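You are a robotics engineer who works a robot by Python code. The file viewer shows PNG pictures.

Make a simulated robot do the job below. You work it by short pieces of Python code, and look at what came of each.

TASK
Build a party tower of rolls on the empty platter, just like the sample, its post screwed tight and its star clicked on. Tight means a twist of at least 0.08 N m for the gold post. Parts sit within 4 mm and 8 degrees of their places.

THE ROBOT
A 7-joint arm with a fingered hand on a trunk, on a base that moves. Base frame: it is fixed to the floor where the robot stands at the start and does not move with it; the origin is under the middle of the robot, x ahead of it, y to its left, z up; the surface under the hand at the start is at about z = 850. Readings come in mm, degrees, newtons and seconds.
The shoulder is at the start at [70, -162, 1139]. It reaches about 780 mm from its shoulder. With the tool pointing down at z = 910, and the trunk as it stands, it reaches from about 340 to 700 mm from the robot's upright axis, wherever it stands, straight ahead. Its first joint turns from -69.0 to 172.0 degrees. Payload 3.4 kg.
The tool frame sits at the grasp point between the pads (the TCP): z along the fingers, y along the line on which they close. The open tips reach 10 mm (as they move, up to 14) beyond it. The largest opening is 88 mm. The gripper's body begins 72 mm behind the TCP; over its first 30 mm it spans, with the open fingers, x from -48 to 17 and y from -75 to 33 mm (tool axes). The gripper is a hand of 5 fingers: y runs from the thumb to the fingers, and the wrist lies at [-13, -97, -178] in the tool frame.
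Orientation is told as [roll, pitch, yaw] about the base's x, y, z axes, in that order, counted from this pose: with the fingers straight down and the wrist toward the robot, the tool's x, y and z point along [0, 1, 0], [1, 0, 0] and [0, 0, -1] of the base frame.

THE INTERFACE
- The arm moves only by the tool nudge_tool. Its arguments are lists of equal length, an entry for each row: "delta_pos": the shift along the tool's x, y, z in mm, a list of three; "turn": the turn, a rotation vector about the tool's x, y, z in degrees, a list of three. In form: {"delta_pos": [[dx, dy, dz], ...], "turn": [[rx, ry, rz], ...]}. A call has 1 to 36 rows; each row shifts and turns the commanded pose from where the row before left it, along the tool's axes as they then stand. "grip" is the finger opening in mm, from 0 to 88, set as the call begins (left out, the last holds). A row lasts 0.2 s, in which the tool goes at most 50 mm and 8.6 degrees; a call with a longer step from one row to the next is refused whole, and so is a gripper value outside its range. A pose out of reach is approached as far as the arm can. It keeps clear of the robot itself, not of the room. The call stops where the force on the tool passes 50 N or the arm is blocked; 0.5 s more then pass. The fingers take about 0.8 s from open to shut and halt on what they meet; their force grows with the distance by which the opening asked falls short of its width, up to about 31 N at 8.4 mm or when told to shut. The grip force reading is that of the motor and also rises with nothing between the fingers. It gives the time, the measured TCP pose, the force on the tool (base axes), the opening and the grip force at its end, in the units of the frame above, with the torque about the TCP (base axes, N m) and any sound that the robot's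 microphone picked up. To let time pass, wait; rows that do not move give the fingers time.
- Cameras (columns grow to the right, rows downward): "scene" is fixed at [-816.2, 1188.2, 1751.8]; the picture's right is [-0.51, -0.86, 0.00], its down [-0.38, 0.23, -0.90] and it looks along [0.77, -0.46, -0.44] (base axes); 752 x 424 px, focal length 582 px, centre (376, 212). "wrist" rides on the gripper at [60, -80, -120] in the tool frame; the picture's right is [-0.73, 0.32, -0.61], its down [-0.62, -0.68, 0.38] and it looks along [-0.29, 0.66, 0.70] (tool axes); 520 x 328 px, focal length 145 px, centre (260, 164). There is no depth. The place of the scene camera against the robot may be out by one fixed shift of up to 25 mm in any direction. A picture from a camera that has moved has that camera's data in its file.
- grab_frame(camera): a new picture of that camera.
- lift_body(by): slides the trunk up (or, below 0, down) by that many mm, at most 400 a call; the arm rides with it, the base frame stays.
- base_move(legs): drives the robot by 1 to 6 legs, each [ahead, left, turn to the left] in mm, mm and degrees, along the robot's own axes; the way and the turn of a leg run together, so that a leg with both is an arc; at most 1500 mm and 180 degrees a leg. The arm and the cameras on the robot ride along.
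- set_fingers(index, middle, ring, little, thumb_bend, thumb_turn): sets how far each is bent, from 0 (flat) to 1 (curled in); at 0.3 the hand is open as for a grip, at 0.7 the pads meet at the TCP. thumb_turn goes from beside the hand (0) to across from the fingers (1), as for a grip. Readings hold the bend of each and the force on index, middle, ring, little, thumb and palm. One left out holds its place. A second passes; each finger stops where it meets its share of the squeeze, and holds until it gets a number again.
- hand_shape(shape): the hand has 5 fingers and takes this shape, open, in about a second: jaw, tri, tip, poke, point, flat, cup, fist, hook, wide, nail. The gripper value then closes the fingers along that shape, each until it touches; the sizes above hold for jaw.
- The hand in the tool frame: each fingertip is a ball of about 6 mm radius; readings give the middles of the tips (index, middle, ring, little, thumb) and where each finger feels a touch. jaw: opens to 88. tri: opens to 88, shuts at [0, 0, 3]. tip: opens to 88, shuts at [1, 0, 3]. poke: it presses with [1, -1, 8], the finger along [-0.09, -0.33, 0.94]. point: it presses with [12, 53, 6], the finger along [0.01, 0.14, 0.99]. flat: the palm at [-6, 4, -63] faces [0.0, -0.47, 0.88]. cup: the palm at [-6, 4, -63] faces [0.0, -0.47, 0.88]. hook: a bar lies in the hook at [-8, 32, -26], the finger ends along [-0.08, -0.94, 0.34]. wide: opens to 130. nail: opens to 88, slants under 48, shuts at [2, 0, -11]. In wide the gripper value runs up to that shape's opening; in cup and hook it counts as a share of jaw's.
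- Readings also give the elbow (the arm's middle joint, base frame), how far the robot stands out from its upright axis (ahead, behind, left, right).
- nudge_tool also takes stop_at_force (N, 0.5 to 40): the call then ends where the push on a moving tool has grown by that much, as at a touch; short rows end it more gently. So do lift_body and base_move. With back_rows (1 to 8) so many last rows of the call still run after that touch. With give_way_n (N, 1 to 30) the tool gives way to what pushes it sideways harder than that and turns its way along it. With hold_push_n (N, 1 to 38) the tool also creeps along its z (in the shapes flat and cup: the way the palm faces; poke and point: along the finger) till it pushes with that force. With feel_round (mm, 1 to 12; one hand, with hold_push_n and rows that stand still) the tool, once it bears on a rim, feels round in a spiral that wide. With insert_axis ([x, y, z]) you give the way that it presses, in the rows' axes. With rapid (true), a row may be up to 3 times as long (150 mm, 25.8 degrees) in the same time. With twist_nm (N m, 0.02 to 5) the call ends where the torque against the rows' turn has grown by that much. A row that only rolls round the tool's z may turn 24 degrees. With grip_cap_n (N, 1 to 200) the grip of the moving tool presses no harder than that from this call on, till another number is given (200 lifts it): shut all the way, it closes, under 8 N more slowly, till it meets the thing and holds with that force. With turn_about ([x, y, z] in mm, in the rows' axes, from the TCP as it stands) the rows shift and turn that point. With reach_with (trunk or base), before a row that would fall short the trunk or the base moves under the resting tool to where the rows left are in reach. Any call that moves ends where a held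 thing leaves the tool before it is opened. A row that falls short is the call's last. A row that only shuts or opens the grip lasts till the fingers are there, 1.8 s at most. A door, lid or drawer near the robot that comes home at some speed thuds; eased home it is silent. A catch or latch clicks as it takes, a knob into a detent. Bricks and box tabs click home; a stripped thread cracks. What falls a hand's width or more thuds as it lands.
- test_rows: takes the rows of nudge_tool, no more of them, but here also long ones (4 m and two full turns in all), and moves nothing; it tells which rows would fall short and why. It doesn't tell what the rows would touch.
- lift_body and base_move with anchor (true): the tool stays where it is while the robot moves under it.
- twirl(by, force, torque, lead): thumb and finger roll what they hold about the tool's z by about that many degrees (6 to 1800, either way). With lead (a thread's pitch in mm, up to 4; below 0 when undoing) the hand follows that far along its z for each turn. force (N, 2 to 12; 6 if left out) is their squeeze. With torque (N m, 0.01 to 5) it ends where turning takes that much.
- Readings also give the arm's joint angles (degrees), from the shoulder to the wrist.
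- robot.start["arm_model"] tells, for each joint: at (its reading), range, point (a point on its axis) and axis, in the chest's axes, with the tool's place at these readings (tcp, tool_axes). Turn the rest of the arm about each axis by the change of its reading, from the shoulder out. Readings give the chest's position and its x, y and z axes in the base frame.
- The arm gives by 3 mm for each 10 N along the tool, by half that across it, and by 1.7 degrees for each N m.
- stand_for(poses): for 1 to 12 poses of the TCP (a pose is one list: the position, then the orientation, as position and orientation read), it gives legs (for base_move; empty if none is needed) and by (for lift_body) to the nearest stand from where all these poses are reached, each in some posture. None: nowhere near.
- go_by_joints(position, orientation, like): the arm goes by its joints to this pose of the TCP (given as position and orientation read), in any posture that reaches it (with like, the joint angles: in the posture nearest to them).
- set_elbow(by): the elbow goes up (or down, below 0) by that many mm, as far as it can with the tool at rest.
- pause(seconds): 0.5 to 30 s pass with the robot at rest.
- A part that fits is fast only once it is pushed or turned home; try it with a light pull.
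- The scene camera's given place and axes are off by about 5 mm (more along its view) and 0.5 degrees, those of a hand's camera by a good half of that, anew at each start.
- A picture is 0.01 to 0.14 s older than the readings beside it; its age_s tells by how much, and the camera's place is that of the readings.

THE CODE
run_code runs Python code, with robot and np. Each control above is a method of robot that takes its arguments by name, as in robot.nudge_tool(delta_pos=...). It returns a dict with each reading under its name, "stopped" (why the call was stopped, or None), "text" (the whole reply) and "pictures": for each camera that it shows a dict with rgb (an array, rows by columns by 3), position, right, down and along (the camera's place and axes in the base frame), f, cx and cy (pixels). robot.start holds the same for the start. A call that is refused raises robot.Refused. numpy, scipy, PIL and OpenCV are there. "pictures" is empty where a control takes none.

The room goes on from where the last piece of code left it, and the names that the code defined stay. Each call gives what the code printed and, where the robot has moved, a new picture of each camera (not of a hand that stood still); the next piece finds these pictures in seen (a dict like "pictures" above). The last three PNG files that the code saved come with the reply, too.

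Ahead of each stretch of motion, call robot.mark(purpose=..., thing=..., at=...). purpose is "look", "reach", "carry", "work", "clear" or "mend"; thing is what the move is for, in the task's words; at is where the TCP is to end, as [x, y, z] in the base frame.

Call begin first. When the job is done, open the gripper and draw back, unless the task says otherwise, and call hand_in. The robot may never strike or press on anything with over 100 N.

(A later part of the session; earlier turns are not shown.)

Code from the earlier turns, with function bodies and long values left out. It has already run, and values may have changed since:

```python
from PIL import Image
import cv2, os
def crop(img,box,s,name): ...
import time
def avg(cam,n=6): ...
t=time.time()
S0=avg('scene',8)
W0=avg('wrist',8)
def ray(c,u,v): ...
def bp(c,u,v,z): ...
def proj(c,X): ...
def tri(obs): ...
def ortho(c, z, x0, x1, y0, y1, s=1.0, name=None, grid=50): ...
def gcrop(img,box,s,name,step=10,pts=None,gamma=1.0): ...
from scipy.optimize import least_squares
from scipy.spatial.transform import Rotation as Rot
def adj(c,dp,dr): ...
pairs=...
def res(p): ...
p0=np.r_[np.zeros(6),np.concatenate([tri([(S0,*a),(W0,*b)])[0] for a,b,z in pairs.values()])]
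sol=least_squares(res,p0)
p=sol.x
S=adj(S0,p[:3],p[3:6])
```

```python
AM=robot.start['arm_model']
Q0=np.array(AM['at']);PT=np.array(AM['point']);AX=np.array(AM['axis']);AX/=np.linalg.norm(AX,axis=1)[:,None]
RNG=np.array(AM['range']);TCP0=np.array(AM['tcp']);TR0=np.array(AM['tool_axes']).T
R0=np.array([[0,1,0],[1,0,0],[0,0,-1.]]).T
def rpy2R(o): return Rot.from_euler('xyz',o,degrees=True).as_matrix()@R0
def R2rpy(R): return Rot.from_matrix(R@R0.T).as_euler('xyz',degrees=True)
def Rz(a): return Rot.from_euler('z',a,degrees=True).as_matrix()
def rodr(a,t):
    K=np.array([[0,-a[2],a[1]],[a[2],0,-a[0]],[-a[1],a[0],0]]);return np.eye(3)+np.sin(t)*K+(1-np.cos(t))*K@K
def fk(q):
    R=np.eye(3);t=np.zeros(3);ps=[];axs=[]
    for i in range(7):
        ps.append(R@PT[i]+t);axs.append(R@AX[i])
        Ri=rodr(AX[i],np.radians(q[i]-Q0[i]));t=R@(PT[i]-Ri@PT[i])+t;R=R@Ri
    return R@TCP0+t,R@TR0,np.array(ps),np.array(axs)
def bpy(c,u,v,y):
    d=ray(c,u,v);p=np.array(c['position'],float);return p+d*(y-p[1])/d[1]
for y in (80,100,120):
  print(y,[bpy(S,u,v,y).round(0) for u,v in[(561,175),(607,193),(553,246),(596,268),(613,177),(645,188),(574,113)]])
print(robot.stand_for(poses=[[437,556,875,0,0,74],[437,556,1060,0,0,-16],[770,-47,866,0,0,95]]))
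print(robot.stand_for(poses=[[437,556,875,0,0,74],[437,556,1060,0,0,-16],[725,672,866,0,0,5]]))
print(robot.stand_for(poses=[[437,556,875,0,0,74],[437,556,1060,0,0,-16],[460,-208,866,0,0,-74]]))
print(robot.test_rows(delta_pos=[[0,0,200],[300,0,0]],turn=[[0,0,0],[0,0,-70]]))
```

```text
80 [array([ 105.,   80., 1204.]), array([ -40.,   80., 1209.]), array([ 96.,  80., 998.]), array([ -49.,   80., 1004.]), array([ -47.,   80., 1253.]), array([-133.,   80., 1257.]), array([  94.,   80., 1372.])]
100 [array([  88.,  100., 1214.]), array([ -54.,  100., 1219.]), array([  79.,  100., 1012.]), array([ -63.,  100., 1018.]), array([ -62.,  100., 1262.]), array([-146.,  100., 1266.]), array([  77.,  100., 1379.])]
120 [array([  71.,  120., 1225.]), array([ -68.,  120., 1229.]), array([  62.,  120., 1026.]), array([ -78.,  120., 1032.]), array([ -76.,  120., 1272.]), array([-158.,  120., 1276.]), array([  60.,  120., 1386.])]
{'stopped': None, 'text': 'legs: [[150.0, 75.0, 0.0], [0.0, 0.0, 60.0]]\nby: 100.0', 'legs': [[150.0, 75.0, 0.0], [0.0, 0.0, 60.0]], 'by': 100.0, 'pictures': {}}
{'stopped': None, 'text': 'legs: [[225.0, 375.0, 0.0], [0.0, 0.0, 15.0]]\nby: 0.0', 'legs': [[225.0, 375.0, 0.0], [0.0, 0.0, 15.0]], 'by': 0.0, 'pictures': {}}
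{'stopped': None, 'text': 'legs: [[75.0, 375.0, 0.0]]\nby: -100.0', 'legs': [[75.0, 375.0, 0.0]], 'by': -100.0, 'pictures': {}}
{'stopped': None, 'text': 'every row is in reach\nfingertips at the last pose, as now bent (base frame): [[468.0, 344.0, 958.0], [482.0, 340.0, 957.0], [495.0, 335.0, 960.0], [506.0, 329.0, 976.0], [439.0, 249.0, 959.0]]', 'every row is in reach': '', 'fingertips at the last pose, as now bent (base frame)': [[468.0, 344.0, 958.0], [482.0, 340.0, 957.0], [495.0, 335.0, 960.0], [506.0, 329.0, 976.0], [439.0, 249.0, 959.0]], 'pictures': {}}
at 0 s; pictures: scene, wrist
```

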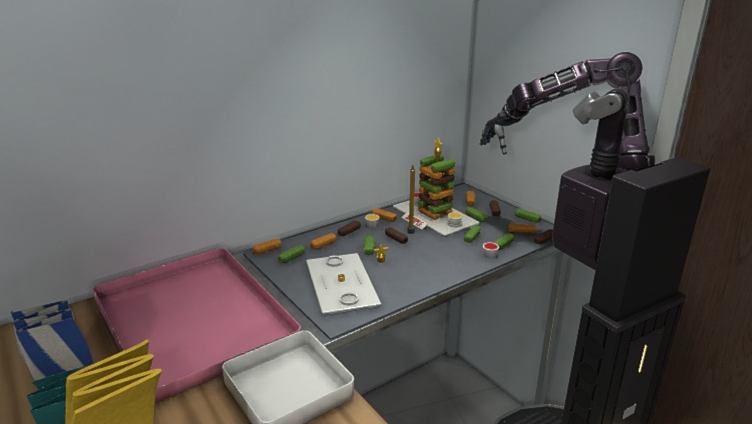

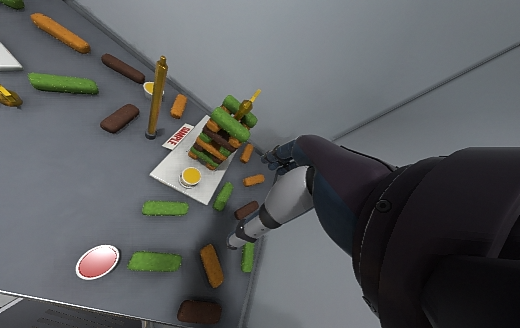

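```python
SH=PT[1].copy();WR=PT[5].copy();EL=PT[3].copy()
WT=TR0.T@(WR-TCP0)
def wrap(a): return (a+180)%360-180
def dec3(R,a1,a2,a3):
    # R (N,3,3)= rot(a1,t1)rot(a2,t2)rot(a3,t3); returns 2 x (N,3) deg
    v=R@a3; c=v@a1
    A=a1@(a3-a2*(a2@a3));B=a1@np.cross(a2,a3);C=c-(a1@a2)*(a2@a3)
    ph=np.arctan2(B,A);d=np.arccos(np.clip(C/np.hypot(A,B),-1,1));out=[]
    for t2 in(ph+d,ph-d):
        R2=Rot.from_rotvec(t2[:,None]*a2).as_matrix();w=R2@a3
        wp=w-np.outer(w@a1,a1);vp=v-np.outer(v@a1,a1)
        t1=np.arctan2(np.cross(wp,vp)@a1,(wp*vp).sum(1))
        R1=Rot.from_rotvec(t1[:,None]*a1).as_matrix()
        R3=np.transpose(R1@R2,(0,2,1))@R
        t3=Rot.from_matrix(R3).as_rotvec()@a3
        out.append(np.degrees(np.stack([t1,t2,t3],1)))
    return out
_q4=np.linspace(0,150,301);_w=np.array([rodr(AX[3],np.radians(q-Q0[3]))@(WR-EL)+EL for q in _q4]);_d=np.linalg.norm(_w-SH,axis=1)
_i=np.argmax(_d);print('max wrist dist',_d.max(),_q4[_i],_d[-13])
def ik_all(p,R,n=72):
    w=p+R@WT;d=np.linalg.norm(w-SH)
    if d>_d[_i]-0.5 or d<_d[-13]: return None
    q4=np.interp(-d,-_d[_i:],_q4[_i:]);R4=rodr(AX[3],np.radians(q4-Q0[3]));w0=R4@(WR-EL)+EL-SH
    u=(w-SH)/d;u0=w0/np.linalg.norm(w0);c=np.cross(u0,u)
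    Ra=rodr(c/np.linalg.norm(c),np.arctan2(np.linalg.norm(c),u0@u))
    Rs=Rot.from_rotvec(np.linspace(-np.pi,np.pi,n,endpoint=False)[:,None]*u).as_matrix()@Ra
    Rw=np.transpose(Rs@R4,(0,2,1))@(R@TR0.T)
    qs=[];els=[]
    for a in dec3(Rs,*AX[:3]):
        for b in dec3(Rw,*AX[4:]):
            qs.append(np.c_[wrap(a+Q0[:3]),np.full(n,q4),wrap(b+Q0[4:])]);els.append(Rs@(EL-SH)+SH)
    qs=np.concatenate(qs);els=np.concatenate(els)
    m=np.minimum(qs-RNG[:,0],RNG[:,1]-qs).min(1)
    ok=m>0
    return qs[ok],els[ok],m[ok],w
def toChest(p,R,st):
    Rb=Rz(st[2]);return Rb.T@(np.array(p,float)-[st[0],st[1],1138.3+st[3]]),Rb.T@R
def fromChest(p,st): return p@Rz(st[2]).T+[st[0],st[1],1138.3+st[3]]
r=ik_all(TCP0,TR0);print(len(r[0]));i=np.argmin(np.abs(r[0]-Q0).sum(1));print(r[0][i],r[2][i],r[2].max());
for q,e,m in zip(*r[:3]): print(q.round(0),e.round(0),m.round(0))
print(np.abs(fk(r[0][3])[0]-TCP0).max())
```

```text
max wrist dist 572.8596643566123 11.5 234.9095560565057
22
[ 160.24998453   11.15996383 -136.02997945  108.9098386   -62.82986489
   47.6200251  -106.78015583] 9.75001546591352 18.6539645183895
[ 167.    2. -147.  109.  -47.   37. -118.] [ 161. -157.  297.] 0.0
[ 165.    5. -143.  109.  -53.   40. -113.] [ 171. -173.  293.] 4.0
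[ 163.    8. -140.  109.  -58.   44. -110.] [ 181. -187.  288.] 7.0
[ 160.   11. -136.  109.  -63.   48. -107.] [ 193. -201.  282.] 10.0
[ 157.   14. -132.  109.  -67.   52. -104.] [ 204. -213.  275.] 13.0
[ 155.   16. -128.  109.  -71.   56. -102.] [ 216. -225.  266.] 15.0
[ 151.   18. -124.  109.  -74.   60. -101.] [ 228. -235.  257.] 19.0
[ 148.   20. -119.  109.  -77.   64. -100.] [ 240. -244.  246.] 17.0
[ 144.   22. -115.  109.  -80.   68.  -99.] [ 252. -252.  234.] 13.0
[ 141.   23. -110.  109.  -82.   72.  -98.] [ 264. -259.  221.] 9.0
[ 137.   25. -105.  109.  -85.   77.  -97.] [ 275. -264.  208.] 4.0
[ 167.    2. -147.  109.  133.  -37.   62.] [ 161. -157.  297.] 0.0
[ 165.    5. -143.  109.  127.  -40.   67.] [ 171. -173.  293.] 4.0
[ 163.    8. -140.  109.  122.  -44.   70.] [ 181. -187.  288.] 7.0
[ 160.   11. -136.  109.  117.  -48.   73.] [ 193. -201.  282.] 10.0
[ 157.   14. -132.  109.  113.  -52.   76.] [ 204. -213.  275.] 13.0
[ 155.   16. -128.  109.  109.  -56.   78.] [ 216. -225.  266.] 15.0
[ 151.   18. -124.  109.  106.  -60.   79.] [ 228. -235.  257.] 19.0
[ 148.   20. -119.  109.  103.  -64.   80.] [ 240. -244.  246.] 17.0
[ 144.   22. -115.  109.  100.  -68.   81.] [ 252. -252.  234.] 13.0
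[ 141.   23. -110.  109.   98.  -72.   82.] [ 264. -259.  221.] 9.0
[ 137.   25. -105.  109.   95.  -77.   83.] [ 275. -264.  208.] 4.0
0.000527251568531284
at 0 s; pictures: none, as the robot has not moved
```

```python
OBJ=dict(O1=(725,672,95),O2=(668,503,98),O3=(732,230,22),O4=(770,-47,5),O5=(690,-125,-40),O6=(403,-118,55),
G1=(643,622,113),G2=(570,388,-30),G3=(460,50,118),G4=(365,-3,107),G5=(568,-55,2),G6=(460,-208,16),
B1=(706,387,105),B2=(582,275,10),B3=(576,-147,-35),B4=(322,-143,98))
PC=np.array([437,556.]);PA=-15.9
def sdbox(P,c,h,a):
    L=np.abs((P-c)@Rz(a))-h
    return np.linalg.norm(np.maximum(L,0),axis=-1)+np.minimum(L.max(-1),0)
ENV=dict(post=True,tower=0,mypost=0)
WB=(np.array([850,-211,0.]),np.array([-np.cos(np.radians(5.2)),-np.sin(np.radians(5.2)),0]))
WRt=(np.array([404,-268,0.]),np.array([-np.sin(np.radians(5.2)),np.cos(np.radians(5.2)),0]))
def envd(P,parts=False):
    d=dict(back=(P-WB[0])@WB[1],right=(P-WRt[0])@WRt[1],
      sample=sdbox(P,np.array([652,64,955.]),np.array([47,47,105.]),5),sstar=sdbox(P,np.array([653,64,1000.]),np.array([22,12,143.]),5))
    if ENV['post']: d['post']=sdbox(P,np.array([593,208,970.]),np.array([8,8,121.]),0)
    if ENV['tower']: h=(ENV['tower']-850)/2;d['tower']=sdbox(P,np.array([*PC,850+h]),np.array([47,47,h]),PA)
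    if ENV['mypost']: h=(ENV['mypost']-850)/2;d['mypost']=sdbox(P,np.array([*PC,850+h]),np.array([9,9,h]),PA)
    return d if parts else np.min(list(d.values()),0)
HS=np.array([[*WT,42],[-13,-65,-135,36],[-13,-42,-105,32],[-2,-15,-75,22],[-28,-15,-75,22],[2,12,-55,17],[-30,12,-55,17],[60,-80,-120,22],[0,-38,-45,12],[5,28,-25,11],[-9,28,-25,11]])
def handclear(p,R):
    return (envd(HS[:,:3]@R.T+p)-HS[:,3]).min()
def evalpose(p,R,st,n=48):
    pc,Rc=toChest(p,R,st);r=ik_all(pc,Rc,n)
    if r is None or len(r[0])==0: return -99,None
    q,e,m,w=r
    t=np.linspace(0,1,6)[:,None,None]
    up=SH+(e-SH)*(0.4+0.6*t);fo=e+(w-e)*t;A=np.concatenate([up,fo])
    c=(envd(fromChest(A,st))-45).min(0)
    sc=np.minimum(sdbox(A,np.array([20,0,-30.]),np.array([90,95,105.]),0),sdbox(A,np.array([20,0,200.]),np.array([80,60,110.]),0)).min(0)-45
    Hc=HS[:,:3]@Rc.T+pc;hs=(sdbox(Hc,np.array([20,0,-30.]),np.array([90,95,105.]),0)-HS[:,3]).min()
    sco=np.minimum.reduce([m,c/2,sc/1.0,np.full(len(m),hs/2),np.full(len(m),(572-np.linalg.norm(w-SH))/1.0)])
    sco[q[:,5]<0]-=0.01
    i=np.argmax(sco);return sco[i],(q[i],fromChest(e[i],st))
def TR(yaw,al=0,be=0): return rpy2R([0,0,yaw])@Rot.from_euler('xy',[al,be],degrees=True).as_matrix()
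print((TR(0,10,0)@WT).round(),(TR(0,0,10)@WT).round(),(TR(0)@WT).round())
def yawline(p,st,al=0,be=0):
    s=''
    for y in range(-180,180,10):
        v=evalpose(np.array(p,float),TR(y,al,be),st)[0]
        s+='#' if v>12 else '+' if v>4 else '.' if v>0 else ' '
    return s
print(' '*28+''.join('%-9d'%y for y in range(-180,180,90)))
for st in[(150,350,0,0),(200,300,30,0),(200,300,30,100),(200,200,50,100),(100,300,30,0),(220,400,20,50)]:
    print(st)
    for nm,p in dict(low=[437,556,872],high=[437,556,1050],post=[437,556,1260],G6=[460,-208,866],B4=[322,-143,866],O5=[690,-125,866],O1=[725,672,866],O3=[732,230,866]).items():
        print('%27s|'%nm+yawline(p,st)+'|')
```

```text
[-65. -13. 192.] [-97. -43. 173.] [-97. -13. 178.]
                            -180     -90      0        90       
(150, 350, 0, 0)
                        low|.                   ..+###########++|
                       high|                   .+#############++|
                       post|                   +++########+.    |
                         G6|+################+.                 |
                         B4|#######+++++++########++.     .+####|
                         O5|         ..++########+.             |
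                         O1|                                    |
                         O3|         ...        .               |
(200, 300, 30, 0)
                        low|####++..           .+++#############|
                       high|#+.               .++###############|
                       post|                     .++########+.  |
                         G6|+################+.                 |
                         B4|####++++++++    ...    ..     .+####|
                         O5| .+++++....++########+.             |
                         O1|                 ++#######+         |
                         O3|       .+.+++++..   .+.    ++       |
(200, 300, 30, 100)
                        low|####++.             ..+++###########|
                       high|###++.           .+++##+++++########|
                       post|.                 .+++#############+|
                         G6|+################+.                 |
                         B4|##########+..   .+++.   .     .+####|
                         O5|   ...+....++########+.             |
                         O1|                   .#####+.         |
                         O3|       .++..+....    ..    ++       |
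(200, 200, 50, 100)
                        low|###++..       ....+++++#############|
                       high|##++.         ...+++################|
                       post|                  .++##############+|
                         G6|+##########.++.+.+.                 |
                         B4|#+#  ++++.      ... ...+.     .+##  |
                         O5|++++##+....++########+.            .|
                         O1|                      ...           |
                         O3|       .+#++++++.   .+.    ++       |
(100, 300, 30, 0)
                        low|#++.        ...++++#################|
                       high|.              .++#################+|
                       post|                  .++++########+    |
                         G6|+################+.                 |
                         B4|#######++++++####+++++++.     .+####|
                         O5|         ..++########+.             |
                         O1|                                    |
                         O3|       .+##+++++.   ...     .       |
(220, 400, 20, 50)
                        low|#####+++.              ....+++######|
                       high|####++..          ...        .++####|
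                       post|                    ++++##########+.|
                         G6|+################+.                 |
                         B4|###############+++.+++++.     .+####|
                         O5|    ...   ..+########+.             |
                         O1|               .++########+         |
                         O3|       ........+.   .+.    +.       |
at 0 s; pictures: none, as the robot has not moved
```

```python
import itertools
ZG=867
def grasps(k):
    x,y,a=OBJ[k];out=[]
    for yaw in(wrap(a+90),wrap(a-90)):
        for al,be in[(0,0),(8,0),(0,12),(0,-12),(15,0),(8,12),(8,-12)]:
            c=handclear(np.array([x,y,ZG]),TR(yaw,al,be))
            out.append((yaw,al,be,round(c)))
    return out
for k in OBJ: print(k,[g for g in grasps(k) if g[1:3]==(0,0) or (g[3]>5 and handclear(np.array([*OBJ[k][:2],ZG]),TR(g[0]))<10)])
t=time.time()
ENV['tower']=0
tab={}
stands=[(x,y,h,l) for x in(100,150,200,240) for y in(150,220,290,360) for h in(0,20,40) for l in(0,80)]
for st in stands:
    row={}
    row['Pa']=min(evalpose(np.array([*PC,z]),TR(PA+90),st,36)[0] for z in(875,1060))
    row['Pb']=min(evalpose(np.array([*PC,z]),TR(PA),st,36)[0] for z in(895,1080))
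    if max(row['Pa'],row['Pb'])<5: continue
    for k,(x,y,a) in OBJ.items():
        best=(-99,None)
        for yaw in(wrap(a+90),wrap(a-90)):
            for al in(0,10):
                R=TR(yaw,al)
                if handclear(np.array([x,y,ZG]),R)<4: continue
                v,s=evalpose(np.array([x,y,ZG]),R,st,36)
                if v>best[0]: best=(v,yaw)
                break
        row[k]=best[0]
    tab[st]=row
print(time.time()-t)
for st,row in sorted(tab.items(),key=lambda kv:-sum(v>5 for v in kv[1].values()))[:25]:
    print(st,' '.join('%s:%d'%(k,v) for k,v in row.items() if v<10))
```

```text
O1 [(-175, 0, 0, -94), (5, 0, 0, 5)]
O2 [(-172, 0, 0, -22), (-172, 15, 0, 28), (-172, 8, 12, 6), (8, 0, 0, 77)]
O3 [(112, 0, 0, -4), (112, 15, 0, 10), (-68, 0, 0, 21)]
O4 [(95, 0, 0, 11), (-85, 0, 0, -17)]
O5 [(50, 0, 0, -3), (50, 8, 0, 15), (50, 0, -12, 24), (50, 15, 0, 32), (50, 8, -12, 44), (-130, 0, 0, 31)]
O6 [(145, 0, 0, 30), (-35, 0, 0, 102)]
G1 [(-157, 0, 0, 0), (-157, 8, 0, 25), (-157, 0, 12, 11), (-157, 15, 0, 46), (-157, 8, 12, 37), (-157, 8, -12, 13), (23, 0, 0, 90)]
G2 [(60, 0, 0, 55), (-120, 0, 0, 107)]
G3 [(-152, 0, 0, 19), (28, 0, 0, 105)]
G4 [(-163, 0, 0, 111), (17, 0, 0, 193)]
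G5 [(92, 0, 0, 39), (-88, 0, 0, -35)]
G6 [(106, 0, 0, -80), (-74, 0, 0, 14)]
B1 [(-165, 0, 0, -46), (15, 0, 0, 49)]
B2 [(100, 0, 0, -31), (-80, 0, 0, 20)]
B3 [(55, 0, 0, -19), (55, 15, 0, 18), (55, 8, -12, 26), (-125, 0, 0, 32)]
B4 [(-172, 0, 0, 54), (8, 0, 0, 73)]
8.457284927368164
(100, 220, 40, 80) Pb:5 O1:-99 O4:-99 O5:8 G3:8 B1:7 B2:0
(100, 290, 40, 0) Pb:7 O1:-99 O4:-99 O5:3 G3:8 B1:9 B2:5
(100, 360, 40, 0) Pa:5 Pb:7 O4:-99 O5:-99 G5:-99 B2:9 B3:9
(150, 290, 40, 0) Pb:6 O4:-99 O5:8 G2:5 G3:8 G4:2 B2:2
(150, 290, 40, 80) Pa:8 Pb:5 O1:-99 O4:-99 O5:8 B1:7 B2:-99
(200, 290, 40, 80) Pa:5 Pb:2 O3:9 O4:-99 O5:9 G2:6 G4:6 B1:8 B2:1
(200, 360, 40, 0) Pa:-99 Pb:5 O2:7 O4:-99 O5:8 G2:2 G5:7 B2:-99
(240, 360, 0, 80) Pa:9 Pb:-99 O1:-99 O3:5 O4:-99 O5:8 G1:6 G3:9 B1:9 B2:5 B3:1
(100, 150, 40, 80) Pb:-99 O1:-99 O4:-99 O5:8 G1:-99 G3:8 G4:6 B2:2
(100, 290, 40, 80) Pb:4 O1:-99 O4:-99 O5:-99 B1:8 B2:1
(100, 360, 20, 0) Pb:6 O1:-99 O3:6 O4:-99 O5:-99 G5:1 B1:6 B2:-99
(150, 220, 40, 80) Pb:2 O1:-99 O3:6 O4:-99 O5:8 G2:9 G3:8 G4:3 B1:5 B2:2
(150, 290, 20, 80) Pb:-99 O1:-99 O3:4 O4:-99 O5:8 G3:7 B1:8 B2:3
(150, 360, 40, 0) Pa:-99 Pb:9 O4:-99 O5:-6 G2:2 G5:2 B2:9
(200, 290, 40, 0) Pa:8 Pb:1 O2:7 O3:9 O4:-99 O5:8 G2:5 G3:0 G4:-99 B1:8 B2:4
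(200, 360, 0, 0) Pb:-99 O1:-99 O3:4 O4:-99 O5:8 G1:6 G2:9 G3:8 G4:6 B1:9 B2:4
(240, 290, 40, 0) Pa:6 Pb:-5 O2:6 O3:8 O4:1 G2:6 G3:0 G4:-99 B1:8 B2:-99
(240, 360, 0, 0) Pa:9 Pb:-99 O1:-99 O3:2 O4:-99 O5:8 G1:4 G2:5 G3:6 G4:6 B2:5
(100, 220, 20, 0) Pb:-99 O1:-99 O3:0 O4:-99 O5:8 G1:-99 G2:9 G3:8 G4:5 B1:6 B2:1
(100, 220, 40, 0) Pb:2 O1:-99 O4:-99 O5:8 G2:6 G3:8 G4:1 B1:3 B2:-99
(100, 290, 20, 0) Pb:-99 O1:-99 O3:3 O4:-99 O5:8 G3:8 B1:3 B2:1
(150, 150, 40, 80) Pb:-99 O1:-99 O3:5 O4:3 O5:8 G1:-99 G2:5 G3:7 G4:-99 B1:8 B2:1
(150, 220, 20, 80) Pb:-99 O1:-99 O3:5 O4:-99 O5:8 G1:-99 G3:3 G4:5 B1:8 B2:1 B3:6
(150, 290, 0, 0) Pb:-99 O1:-99 O2:9 O3:0 O4:-99 O5:8 G1:-99 G3:3 G4:7 B1:7 B2:6 B3:5
(150, 290, 20, 0) Pb:-99 O1:-99 O3:3 O4:-99 O5:8 G2:6 G3:8 G4:1 B1:5 B2:0
at 0 s; pictures: none, as the robot has not moved
```

```python
def detail(p,R,st,n=72):
    pc,Rc=toChest(p,R,st);r=ik_all(pc,Rc,n)
    if r is None or len(r[0])==0: print('none');return
    q,e,m,w=r
    t=np.linspace(0,1,6)[:,None,None]
    up=SH+(e-SH)*(0.4+0.6*t);fo=e+(w-e)*t;A=np.concatenate([up,fo])
    c=(envd(fromChest(A,st))-45).min(0)
    sc=np.minimum(sdbox(A,np.array([20,0,-30.]),np.array([90,95,105.]),0),sdbox(A,np.array([20,0,200.]),np.array([80,60,110.]),0)).min(0)-45
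    idx=[i for i in range(len(q)) if q[i,5]>0]
    for i in idx[::max(1,len(idx)//6)]: print('  ',q[i].round(0),fromChest(e[i],st).round(0),'m %d env %d self %d'%(m[i],c[i],sc[i]))
for st in[(100,360,20,0),(50,400,20,-60),(150,290,40,0)]:
  for z in(895,1080):
    print(st,z);detail(np.array([*PC,z]),TR(PA),st)
print('O4')
for st in[(150,150,40,80),(200,120,30,80),(200,120,30,0)]:
    print(st);detail(np.array([770,-47,ZG]),TR(95),st)
```

```text
(100, 360, 20, 0) 895
   [ 127.  -22. -133.  113.  -87.   62.  -22.] [ 394.  438. 1293.] m 1 env 281 self 9
   [ 124.  -19. -131.  113.  -90.   66.  -22.] [ 410.  431. 1284.] m 3 env 270 self 15
   [ 121.  -17. -129.  113.  -92.   71.  -22.] [ 424.  424. 1274.] m 6 env 258 self 20
   [ 118.  -14. -126.  113.  -94.   75.  -22.] [ 437.  417. 1262.] m 6 env 245 self 26
   [ 115.  -12. -124.  113.  -96.   79.  -23.] [ 450.  410. 1249.] m 1 env 231 self 31
(100, 360, 20, 0) 1080
   [ 168.  -20. -134.  109.  -42.   53.  -67.] [ 252.  377. 1412.] m 2 env 347 self -15
   [ 165.  -17. -132.  109.  -47.   56.  -63.] [ 270.  370. 1412.] m 5 env 340 self -4
   [ 162.  -15. -129.  109.  -51.   59.  -60.] [ 288.  364. 1411.] m 8 env 333 self -2
   [ 159.  -12. -127.  109.  -55.   62.  -57.] [ 305.  359. 1409.] m 10 env 326 self 0
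   [ 156.  -10. -124.  109.  -59.   66.  -54.] [ 323.  354. 1405.] m 12 env 319 self 3
   [ 153.   -8. -121.  109.  -62.   70.  -52.] [ 340.  350. 1400.] m 11 env 312 self 7
   [ 149.   -6. -118.  109.  -65.   74.  -50.] [ 357.  346. 1393.] m 7 env 304 self 11
   [ 146.   -5. -115.  109.  -68.   78.  -48.] [ 373.  343. 1385.] m 3 env 297 self 15
(50, 400, 20, -60) 895
   [ 148.  -23. -146.  119.  -74.   39.  -38.] [ 282.  456. 1302.] m 0 env 354 self -12
   [ 145.  -19. -144.  119.  -78.   43.  -36.] [ 300.  446. 1301.] m 3 env 346 self -5
   [ 143.  -16. -141.  119.  -80.   48.  -35.] [ 317.  437. 1298.] m 5 env 336 self 0
   [ 140.  -13. -139.  119.  -83.   52.  -34.] [ 333.  427. 1293.] m 8 env 323 self 7
   [ 138.  -10. -136.  119.  -85.   57.  -33.] [ 349.  418. 1286.] m 10 env 310 self 14
   [ 135.   -8. -134.  119.  -88.   62.  -33.] [ 365.  409. 1278.] m 13 env 295 self 21
   [ 132.   -5. -131.  119.  -90.   66.  -33.] [ 380.  400. 1269.] m 14 env 279 self 27
   [ 129.   -2. -128.  119.  -92.   71.  -33.] [ 394.  392. 1257.] m 10 env 262 self 34
   [ 126.    0. -125.  119.  -94.   75.  -33.] [ 407.  384. 1245.] m 5 env 243 self 40
   [ 122.    2. -122.  119.  -96.   80.  -33.] [ 420.  376. 1231.] m 1 env 224 self 45
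(50, 400, 20, -60) 1080
   [ 169.  -10. -142.  107.  -43.   56.  -81.] [ 218.  367. 1370.] m 0 env 374 self 7
   [ 167.   -7. -139.  107.  -47.   59.  -77.] [ 234.  358. 1370.] m 2 env 368 self 14
   [ 164.   -5. -135.  107.  -51.   63.  -74.] [ 250.  350. 1368.] m 5 env 361 self 17
   [ 162.   -2. -132.  107.  -55.   66.  -71.] [ 267.  342. 1365.] m 8 env 353 self 21
   [ 159.    0. -129.  107.  -59.   70.  -68.] [ 283.  336. 1361.] m 11 env 345 self 24
   [ 156.    3. -125.  107.  -62.   73.  -66.] [ 299.  330. 1355.] m 7 env 336 self 28
   [ 153.    5. -122.  107.  -65.   77.  -64.] [ 316.  325. 1348.] m 3 env 325 self 31
(150, 290, 40, 0) 895
   [ 131.  -22. -141.  113.  -73.   57.  -17.] [ 393.  459. 1305.] m 0 env 240 self 6
   [ 128.  -19. -139.  113.  -76.   61.  -16.] [ 411.  456. 1298.] m 3 env 232 self 12
   [ 126.  -16. -136.  113.  -79.   65.  -15.] [ 428.  453. 1291.] m 6 env 225 self 18
   [ 123.  -14. -134.  113.  -81.   70.  -14.] [ 445.  450. 1282.] m 9 env 217 self 24
   [ 120.  -11. -131.  113.  -84.   74.  -14.] [ 460.  446. 1271.] m 6 env 210 self 29
   [ 117.   -9. -128.  113.  -86.   79.  -13.] [ 475.  443. 1259.] m 2 env 203 self 35
(150, 290, 40, 0) 1080
   [ 167.  -20. -141.  109.  -35.   59.  -61.] [ 294.  361. 1410.] m 2 env 283 self -11
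   [ 164.  -17. -139.  109.  -40.   62.  -57.] [ 312.  359. 1411.] m 5 env 277 self -4
   [ 162.  -14. -136.  109.  -44.   65.  -53.] [ 330.  358. 1411.] m 8 env 270 self -1
   [ 159.  -12. -134.  109.  -48.   68.  -50.] [ 349.  356. 1410.] m 11 env 264 self 2
   [ 156.   -9. -131.  109.  -51.   71.  -47.] [ 367.  356. 1407.] m 9 env 257 self 6
   [ 153.   -7. -128.  109.  -54.   75.  -44.] [ 385.  355. 1402.] m 6 env 250 self 10
   [ 150.   -5. -125.  109.  -58.   78.  -41.] [ 403.  356. 1396.] m 2 env 243 self 14
O4
(150, 150, 40, 80)
   [  81.   72. -144.   38.    3.   71.   55.] [ 573.  -82. 1179.] m 3 env 7 self 136
   [  74.   74. -127.   38.   -8.   71.   59.] [ 568.  -89. 1172.] m 10 env 7 self 137
   [  63.   76. -108.   38.  -18.   72.   63.] [ 562.  -96. 1165.] m 9 env 7 self 137
   [ 51.  76. -86.  38. -29.  73.  66.] [ 557. -101. 1156.] m 7 env 7 self 137
   [ 39.  75. -65.  38. -39.  75.  69.] [ 552. -104. 1146.] m 5 env 7 self 137
   [ 30.  74. -47.  38. -49.  78.  72.] [ 547. -105. 1136.] m 3 env 7 self 136
   [ 24.  71. -31.  38. -59.  81.  74.] [ 544. -105. 1125.] m 0 env 7 self 135
(200, 120, 30, 80)
   [ 94.  30. 139.  67.  79.  79.  23.] [ 650.    0. 1215.] m 1 env 7 self 102
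   [ 98.  34. 146.  67.  71.  74.  25.] [ 649.  -19. 1228.] m 1 env 7 self 106
   [  88.   73. -129.   67.  -25.   54.   73.] [ 580. -180. 1197.] m 17 env 7 self 136
   [  71.   76. -104.   67.  -36.   57.   80.] [ 570. -189. 1178.] m 24 env 7 self 137
   [ 51.  76. -76.  67. -47.  61.  85.] [ 560. -195. 1158.] m 20 env 7 self 137
   [ 34.  73. -51.  67. -57.  66.  89.] [ 551. -197. 1137.] m 15 env 7 self 136
   [ 23.  69. -32.  67. -66.  71.  92.] [ 544. -195. 1116.] m 10 env 7 self 134
   [ 18.  65. -19.  67. -75.  76.  94.] [ 537. -189. 1094.] m 4 env 7 self 131
(200, 120, 30, 0)
   [-64. 146. -37.  76.  58.  71.  30.] [ 635.  -33. 1225.] m 1 env 7 self 105
   [-55. 133. -22.  76.  34.  59.  42.] [ 615.  -94. 1233.] m 10 env 7 self 116
   [-50. 120.  -5.  76.   4.  54.  61.] [ 591. -152. 1214.] m 16 env 7 self 129
   [-54. 106.  20.  76. -26.  57.  81.] [ 567. -194. 1171.] m 11 env 7 self 138
   [116.  34. 143.  76.  58.  71.  30.] [ 635.  -33. 1225.] m 3 env 7 self 105
   [ 62.  82. -77.  76. -51.  67.  95.] [ 547. -214. 1112.] m 13 env -4 self 141
at 0 s; pictures: none, as the robot has not moved
```

```python
t=time.time()
tab={}
stands=[(x,y,h,l) for x in(80,140,190,240) for y in(120,200,280,360,430) for h in(-15,0,20,40,60) for l in(80,160,240)]
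GR={}
for k,(x,y,a) in OBJ.items():
    GR[k]=[]
    for yaw in(wrap(a+90),wrap(a-90)):
        for al in(0,8,14):
            R=TR(yaw,al)
            if handclear(np.array([x,y,ZG]),R)>=4: GR[k].append((yaw,al,R));break
for st in stands:
    row={}
    row['Pa']=min(evalpose(np.array([*PC,z]),TR(PA+90),st,36)[0] for z in(875,1040))
    row['Pb']=min(evalpose(np.array([*PC,z]),TR(PA),st,36)[0] for z in(895,1060))
    row['Pc']=min(evalpose(np.array([*PC,z]),TR(PA+180),st,36)[0] for z in(895,1060))
    if max(row.values())<5: continue
    for k,(x,y,a) in OBJ.items():
        row[k]=max(evalpose(np.array([x,y,ZG]),R,st,36)[0] for yaw,al,R in GR[k])
    tab[st]=row
print(time.time()-t)
good=[(st,row) for st,row in tab.items() if row['Pa']>9 and max(row['Pb'],row['Pc'])>9]
for st,row in sorted(good,key=lambda kv:-sum(v>6 for v in kv[1].values()))[:25]:
    print(st,' '.join('%s:%d'%(k,v) for k,v in row.items() if v<10 or k[0]=='P'))
print()
for st,row in tab.items():
    if row['O4']>4: print(st,' '.join('%s:%d'%(k,v) for k,v in row.items() if v<10 or k[0]=='P'))
```

```text
26.72284173965454
(190, 200, 60, 240) Pa:17 Pb:3 Pc:33 O1:-99 O4:-99 O5:8
(240, 200, 60, 240) Pa:12 Pb:1 Pc:38 O1:-99 O4:-99 G3:9 B2:8
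(80, 120, 60, 80) Pa:28 Pb:2 Pc:10 O1:-99 O4:-99 O5:7 G1:-99 G3:8 G4:8 B2:7
(80, 200, 60, 80) Pa:21 Pb:0 Pc:16 O1:-99 O4:-99 O5:5
(80, 200, 60, 160) Pa:23 Pb:4 Pc:22 O1:-99 O4:-99 O5:-99 B3:7
(140, 200, 40, 160) Pa:28 Pb:0 Pc:25 O1:-99 O4:-99 G1:-99 B2:6 B3:6
(140, 200, 60, 80) Pa:14 Pb:2 Pc:24 O1:-99 O4:-99 O5:8 G2:9 G3:8 G4:6 B2:4
(140, 200, 60, 160) Pa:17 Pb:5 Pc:27 O1:-99 O4:-99 O5:7 G3:8 G4:2 B2:6
(140, 280, 20, 80) Pa:26 Pb:-99 Pc:19 O1:-99 O3:6 O4:-99 O5:6 G3:6 B1:9 B2:2 B3:7
(140, 280, 40, 240) Pa:21 Pb:3 Pc:29 O1:-99 O4:-99 O5:-99 G1:8 G5:7 B2:7
(190, 280, 20, 160) Pa:22 Pb:-99 Pc:18 O1:-99 O3:6 O4:-99 O5:8 G1:8 B2:2
(190, 280, 40, 240) Pa:17 Pb:2 Pc:34 O1:-99 O4:-99 O5:-99 B2:7
(240, 120, 60, 240) Pa:21 Pb:0 Pc:21 O1:-99 O4:3 G1:-99 G3:9 B2:9
(240, 200, 40, 240) Pa:20 Pb:-99 Pc:21 O1:-99 O4:-99 G1:-99 B2:8
(240, 280, 20, 160) Pa:14 Pb:-99 Pc:18 O1:-99 O3:6 O4:-99 O5:9 B2:2 B3:8
(240, 280, 40, 240) Pa:11 Pb:-99 Pc:33 O1:-99 O4:-99 O5:9 B2:5
(80, 200, 40, 80) Pa:28 Pb:4 Pc:12 O1:-99 O4:-99 O5:6 G1:-99 G3:8 B1:9 B2:-99
(80, 200, 40, 160) Pa:30 Pb:7 Pc:10 O1:-99 O4:-99 O5:-99 G1:-99 B2:3
(80, 280, 40, 80) Pa:19 Pb:5 Pc:17 O1:-99 O4:-99 O5:-99 B1:8 B2:1
(80, 280, 40, 160) Pa:21 Pb:5 Pc:23 O1:-99 O4:-99 O5:-99 B2:5
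(80, 360, 20, 80) Pa:19 Pb:7 Pc:16 O1:-99 O4:-99 O5:-99 G5:-99 B2:1 B3:7
(140, 120, 60, 160) Pa:27 Pb:1 Pc:23 O1:-99 O4:-99 O6:-19 G1:-99 G3:8 B2:6
(140, 200, 40, 80) Pa:25 Pb:2 Pc:20 O1:-99 O3:7 O4:-99 O5:6 G2:9 G3:8 G4:3 B1:8 B2:3
(140, 200, 60, 240) Pa:21 Pb:2 Pc:32 O1:-99 O4:-99 O5:-99 G1:1
(140, 280, 40, 80) Pa:11 Pb:5 Pc:25 O1:-99 O4:-99 O5:6 B1:5 B2:-99
at 0 s; pictures: none, as the robot has not moved
```

```python
def bpx(c,u,v,x):
    d=ray(c,u,v);p=np.array(c['position'],float);return p+d*(x-p[0])/d[0]
print('column',bpx(S,645,188,-146).round(),bpx(S,709,168,-146).round(),bpx(S,617,326,-155).round(),bpx(S,685,294,-155).round(),bpy(S,583,305,110).round(),bpy(S,617,326,110).round())
def edge_x(y): return 262-0.088*(y-0)   # table front edge (conservative)
def colclear(st):
    c=np.array([[-45,-120,0],[-45,120,0],[-170,-120,0],[-170,120,0]])@Rz(st[2]).T+[st[0],st[1],0]
    return (edge_x(c[:,1])-c[:,0]).min()
def score(st,items):
    return {k:max(evalpose(np.array(p,float),R,st,36)[0] for R in Rs) for k,(p,Rs) in items.items()}
def pick(k): return ([*OBJ[k][:2],ZG],[g[2] for g in GR[k]])
itB={k:pick(k) for k in['O1','O2','G1','G2','B1','B2']}
itB['Pa']=([*PC,875],[TR(PA+90)]);itB['Pa2']=([*PC,990],[TR(PA+90)]);itB['Pbc']=([*PC,895],[TR(PA),TR(PA+180)]);itB['Pbc2']=([*PC,980],[TR(PA),TR(PA+180)])
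itB['yc']=([702,297,872],[TR(-20),TR(0),TR(20)]);itB['rc']=([335,80,872],[TR(y) for y in(-60,-30,0,30)])
itB['r1']=([336,586,880],[TR(74),TR(110),TR(50)]);itB['r2']=([538,527,880],[TR(74),TR(50)])
res_=[]
for st in itertools.product((110,140,170,200,230),(300,330,360,390,420),(10,20,30,40,50),(80,130,180,230)):
    if colclear(st)<20: continue
    if evalpose(np.array(itB['O1'][0],float),itB['O1'][1][0],st,36)[0]<6: continue
    s=score(st,itB);res_.append((sorted(s.values())[0]+0.5*sorted(s.values())[1]+0.1*np.mean(list(s.values())),st,s))
for v,st,s in sorted(res_,key=lambda a:-a[0])[:12]: print(st,int(colclear(st)),' '.join('%s:%d'%kv for kv in s.items()))
GR['O4']=[(95,8,TR(95,8))]
itA={k:pick(k) for k in['O3','O4','O5','O6','G3','G4','G5','G6','B3','B4']}
itA['Pa']=([*PC,965],[TR(PA+90)]);itA['Pa2']=([*PC,1090],[TR(PA+90)]);itA['Pc']=([*PC,940],[TR(PA+180)]);itA['Pc2']=([*PC,1100],[TR(PA+180)])
res_=[]
for st in itertools.product((140,170,200,230,260),(100,130,160,190,220,250),(10,20,30,40,50,60),(80,130,180,230)):
    if colclear(st)<20: continue
    if evalpose(np.array(itA['O4'][0],float),itA['O4'][1][0],st,36)[0]<3: continue
    s=score(st,itA);res_.append((sorted(s.values())[0]+0.5*sorted(s.values())[1]+0.1*np.mean(list(s.values())),st,s))
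print()
for v,st,s in sorted(res_,key=lambda a:-a[0])[:12]: print(st,int(colclear(st)),' '.join('%s:%d'%kv for kv in s.items()))
```

```text
column [-146.  101. 1267.] [-146. -136. 1266.] [-155.  104.  902.] [-155. -167.  902.] [-54. 110. 905.] [-159.  110.  906.]
(110, 420, 50, 230) 61 O1:17 O2:30 G1:32 G2:26 B1:33 B2:18 Pa:29 Pa2:6 Pbc:35 Pbc2:32 yc:27 rc:15 r1:27 r2:40
(170, 390, 40, 230) 25 O1:13 O2:19 G1:25 G2:26 B1:27 B2:9 Pa:29 Pa2:7 Pbc:34 Pbc2:31 yc:20 rc:14 r1:31 r2:34
(140, 390, 50, 230) 34 O1:19 O2:23 G1:27 G2:26 B1:30 B2:13 Pa:28 Pa2:5 Pbc:40 Pbc2:32 yc:22 rc:11 r1:28 r2:37
(140, 420, 40, 230) 53 O1:13 O2:24 G1:29 G2:26 B1:30 B2:8 Pa:29 Pa2:6 Pbc:37 Pbc2:33 yc:23 rc:13 r1:29 r2:39
(170, 420, 30, 230) 45 O1:7 O2:21 G1:25 G2:26 B1:27 B2:6 Pa:31 Pa2:8 Pbc:31 Pbc2:29 yc:21 rc:18 r1:31 r2:37
(140, 420, 50, 230) 31 O1:32 O2:24 G1:27 G2:26 B1:31 B2:14 Pa:26 Pa2:2 Pbc:41 Pbc2:28 yc:25 rc:13 r1:25 r2:35
(110, 360, 50, 180) 67 O1:10 O2:23 G1:27 G2:26 B1:22 B2:13 Pa:24 Pa2:4 Pbc:32 Pbc2:28 yc:22 rc:9 r1:24 r2:34
(140, 330, 50, 180) 39 O1:9 O2:18 G1:24 G2:25 B1:17 B2:8 Pa:24 Pa2:5 Pbc:37 Pbc2:33 yc:16 rc:8 r1:26 r2:32
(170, 420, 40, 230) 23 O1:31 O2:20 G1:24 G2:26 B1:28 B2:9 Pa:27 Pa2:3 Pbc:35 Pbc2:28 yc:21 rc:13 r1:27 r2:34
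(110, 420, 40, 180) 83 O1:22 O2:24 G1:29 G2:26 B1:24 B2:11 Pa:22 Pa2:2 Pbc:31 Pbc2:27 yc:20 rc:10 r1:21 r2:34
(200, 360, 30, 180) 20 O1:10 O2:12 G1:21 G2:23 B1:14 B2:3 Pa:18 Pa2:7 Pbc:33 Pbc2:31 yc:11 rc:10 r1:29 r2:23
(170, 390, 30, 180) 47 O1:15 O2:16 G1:24 G2:24 B1:17 B2:3 Pa:23 Pa2:4 Pbc:30 Pbc2:32 yc:12 rc:10 r1:25 r2:26

(170, 190, 50, 130) 22 O3:13 O4:3 O5:12 O6:25 G3:8 G4:8 G5:27 G6:10 B3:14 B4:27 Pa:23 Pa2:22 Pc:32 Pc2:26
(170, 160, 40, 180) 45 O3:9 O4:3 O5:11 O6:8 G3:13 G4:16 G5:18 G6:17 B3:14 B4:10 Pa:28 Pa2:29 Pc:20 Pc2:23
(170, 190, 40, 130) 43 O3:6 O4:3 O5:6 O6:25 G3:8 G4:7 G5:27 G6:23 B3:14 B4:22 Pa:25 Pa2:27 Pc:28 Pc2:24
(170, 160, 50, 130) 24 O3:11 O4:3 O5:14 O6:25 G3:8 G4:6 G5:27 G6:21 B3:14 B4:21 Pa:25 Pa2:24 Pc:30 Pc2:24
(230, 250, 20, 180) 22 O3:6 O4:3 O5:10 O6:25 G3:15 G4:18 G5:27 G6:17 B3:10 B4:11 Pa:14 Pa2:13 Pc:13 Pc2:15
(170, 160, 50, 180) 24 O3:12 O4:3 O5:14 O6:7 G3:13 G4:16 G5:11 G6:23 B3:14 B4:30 Pa:24 Pa2:25 Pc:30 Pc2:26
(140, 130, 50, 130) 57 O3:12 O4:3 O5:6 O6:25 G3:8 G4:8 G5:27 G6:19 B3:14 B4:19 Pa:27 Pa2:27 Pc:22 Pc2:17
(140, 100, 50, 130) 60 O3:12 O4:3 O5:6 O6:25 G3:8 G4:7 G5:27 G6:15 B3:14 B4:14 Pa:29 Pa2:28 Pc:10 Pc2:11
(170, 160, 40, 130) 45 O3:6 O4:3 O5:6 O6:25 G3:7 G4:5 G5:27 G6:18 B3:14 B4:17 Pa:26 Pa2:28 Pc:22 Pc2:20
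(140, 130, 40, 130) 78 O3:7 O4:3 O5:6 O6:25 G3:8 G4:8 G5:27 G6:15 B3:12 B4:16 Pa:29 Pa2:29 Pc:7 Pc2:10
(170, 190, 30, 130) 65 O3:6 O4:3 O5:6 O6:25 G3:8 G4:7 G5:23 G6:12 B3:6 B4:19 Pa:22 Pa2:24 Pc:15 Pc2:16
(230, 220, 20, 180) 25 O3:6 O4:3 O5:11 O6:11 G3:13 G4:14 G5:18 G6:16 B3:11 B4:10 Pa:13 Pa2:11 Pc:6 Pc2:9
at 0 s; pictures: none, as the robot has not moved
```

```python
LOG=[];CAMS={'W0':W0,'S0':S0}
state=robot.start
def show(r,keys=('clock','stopped','position','orientation','contact_force','torque','finger_gap','gripper_force','finger forces','joint angles','elbow','robot x, y, heading','sound')):
    print(' | '.join('%s: %s'%(k,r[k]) for k in keys if k in r))
def rec(r):
    global state
    state=r;LOG.append({k:v for k,v in r.items() if k!='pictures'});return r
def arcleg(cur,tgt):
    d=Rz(cur[2])[:2,:2].T@(np.array(tgt[:2],float)-cur[:2]);th=np.radians(tgt[2]-cur[2])
    if abs(th)<1e-3: return [*d,0.]
    V=np.array([[np.sin(th),-(1-np.cos(th))],[1-np.cos(th),np.sin(th)]])/th
    return [*np.linalg.solve(V,d),np.degrees(th)]
leg=arcleg(np.array([2.5,1.3,0]),[55,190,18]);print(leg)
robot.mark(purpose='reach',thing='orange roll for the first layer',at=[490,325,1160])
r=rec(robot.base_move(legs=[[float(v) for v in leg]]));print(r['text'])
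CAMS['W1']=W1=avg('wrist',5)
gcrop(W1['rgb'],(0,0,380,328),3,'a.png',step=20);
```

```text
[np.float64(81.7084195462429), np.float64(178.8987650483438), np.float64(18.0)]
clock: 2.0
position: [490.5, 322.0, 1159.2]
orientation: [0.1, 0.1, 17.5]
contact_force: [-0.1, 0.2, 0.7]
torque: [0.02, 0.0, -0.03]
finger_gap: 87.6
gripper_force: 0.0
shape: jaw
bend: [0.3, 0.3, 0.3, 0.3, 0.3, 0.97]
finger forces: [0.0, 0.0, 0.0, 0.1, 0.1, 0.1]
fingertips: [[5.0, 49.6, 1.8], [-8.8, 50.0, 2.9], [-22.8, 49.3, -0.1], [-35.9, 47.1, -16.0], [0.0, -49.9, 1.1]]
joint angles: [160.2, 11.1, -136.0, 108.9, -62.8, 47.6, -106.8]
elbow: [295.9, 51.6, 1421.2]
trunk travel left (down, up): [-625.0, 315.0]
robot x, y, heading: [50.7, 187.8, 17.4]
stands out: [521.0, 261.0, 261.0, 267.0]
chest position: [54.2, 187.7, 1138.2]
chest axes: [[0.9538, 0.3003, -0.0008], [-0.3003, 0.9538, 0.0003], [0.0008, 0.0, 1.0]]
at 2 s; pictures: scene, wrist, a.png
```

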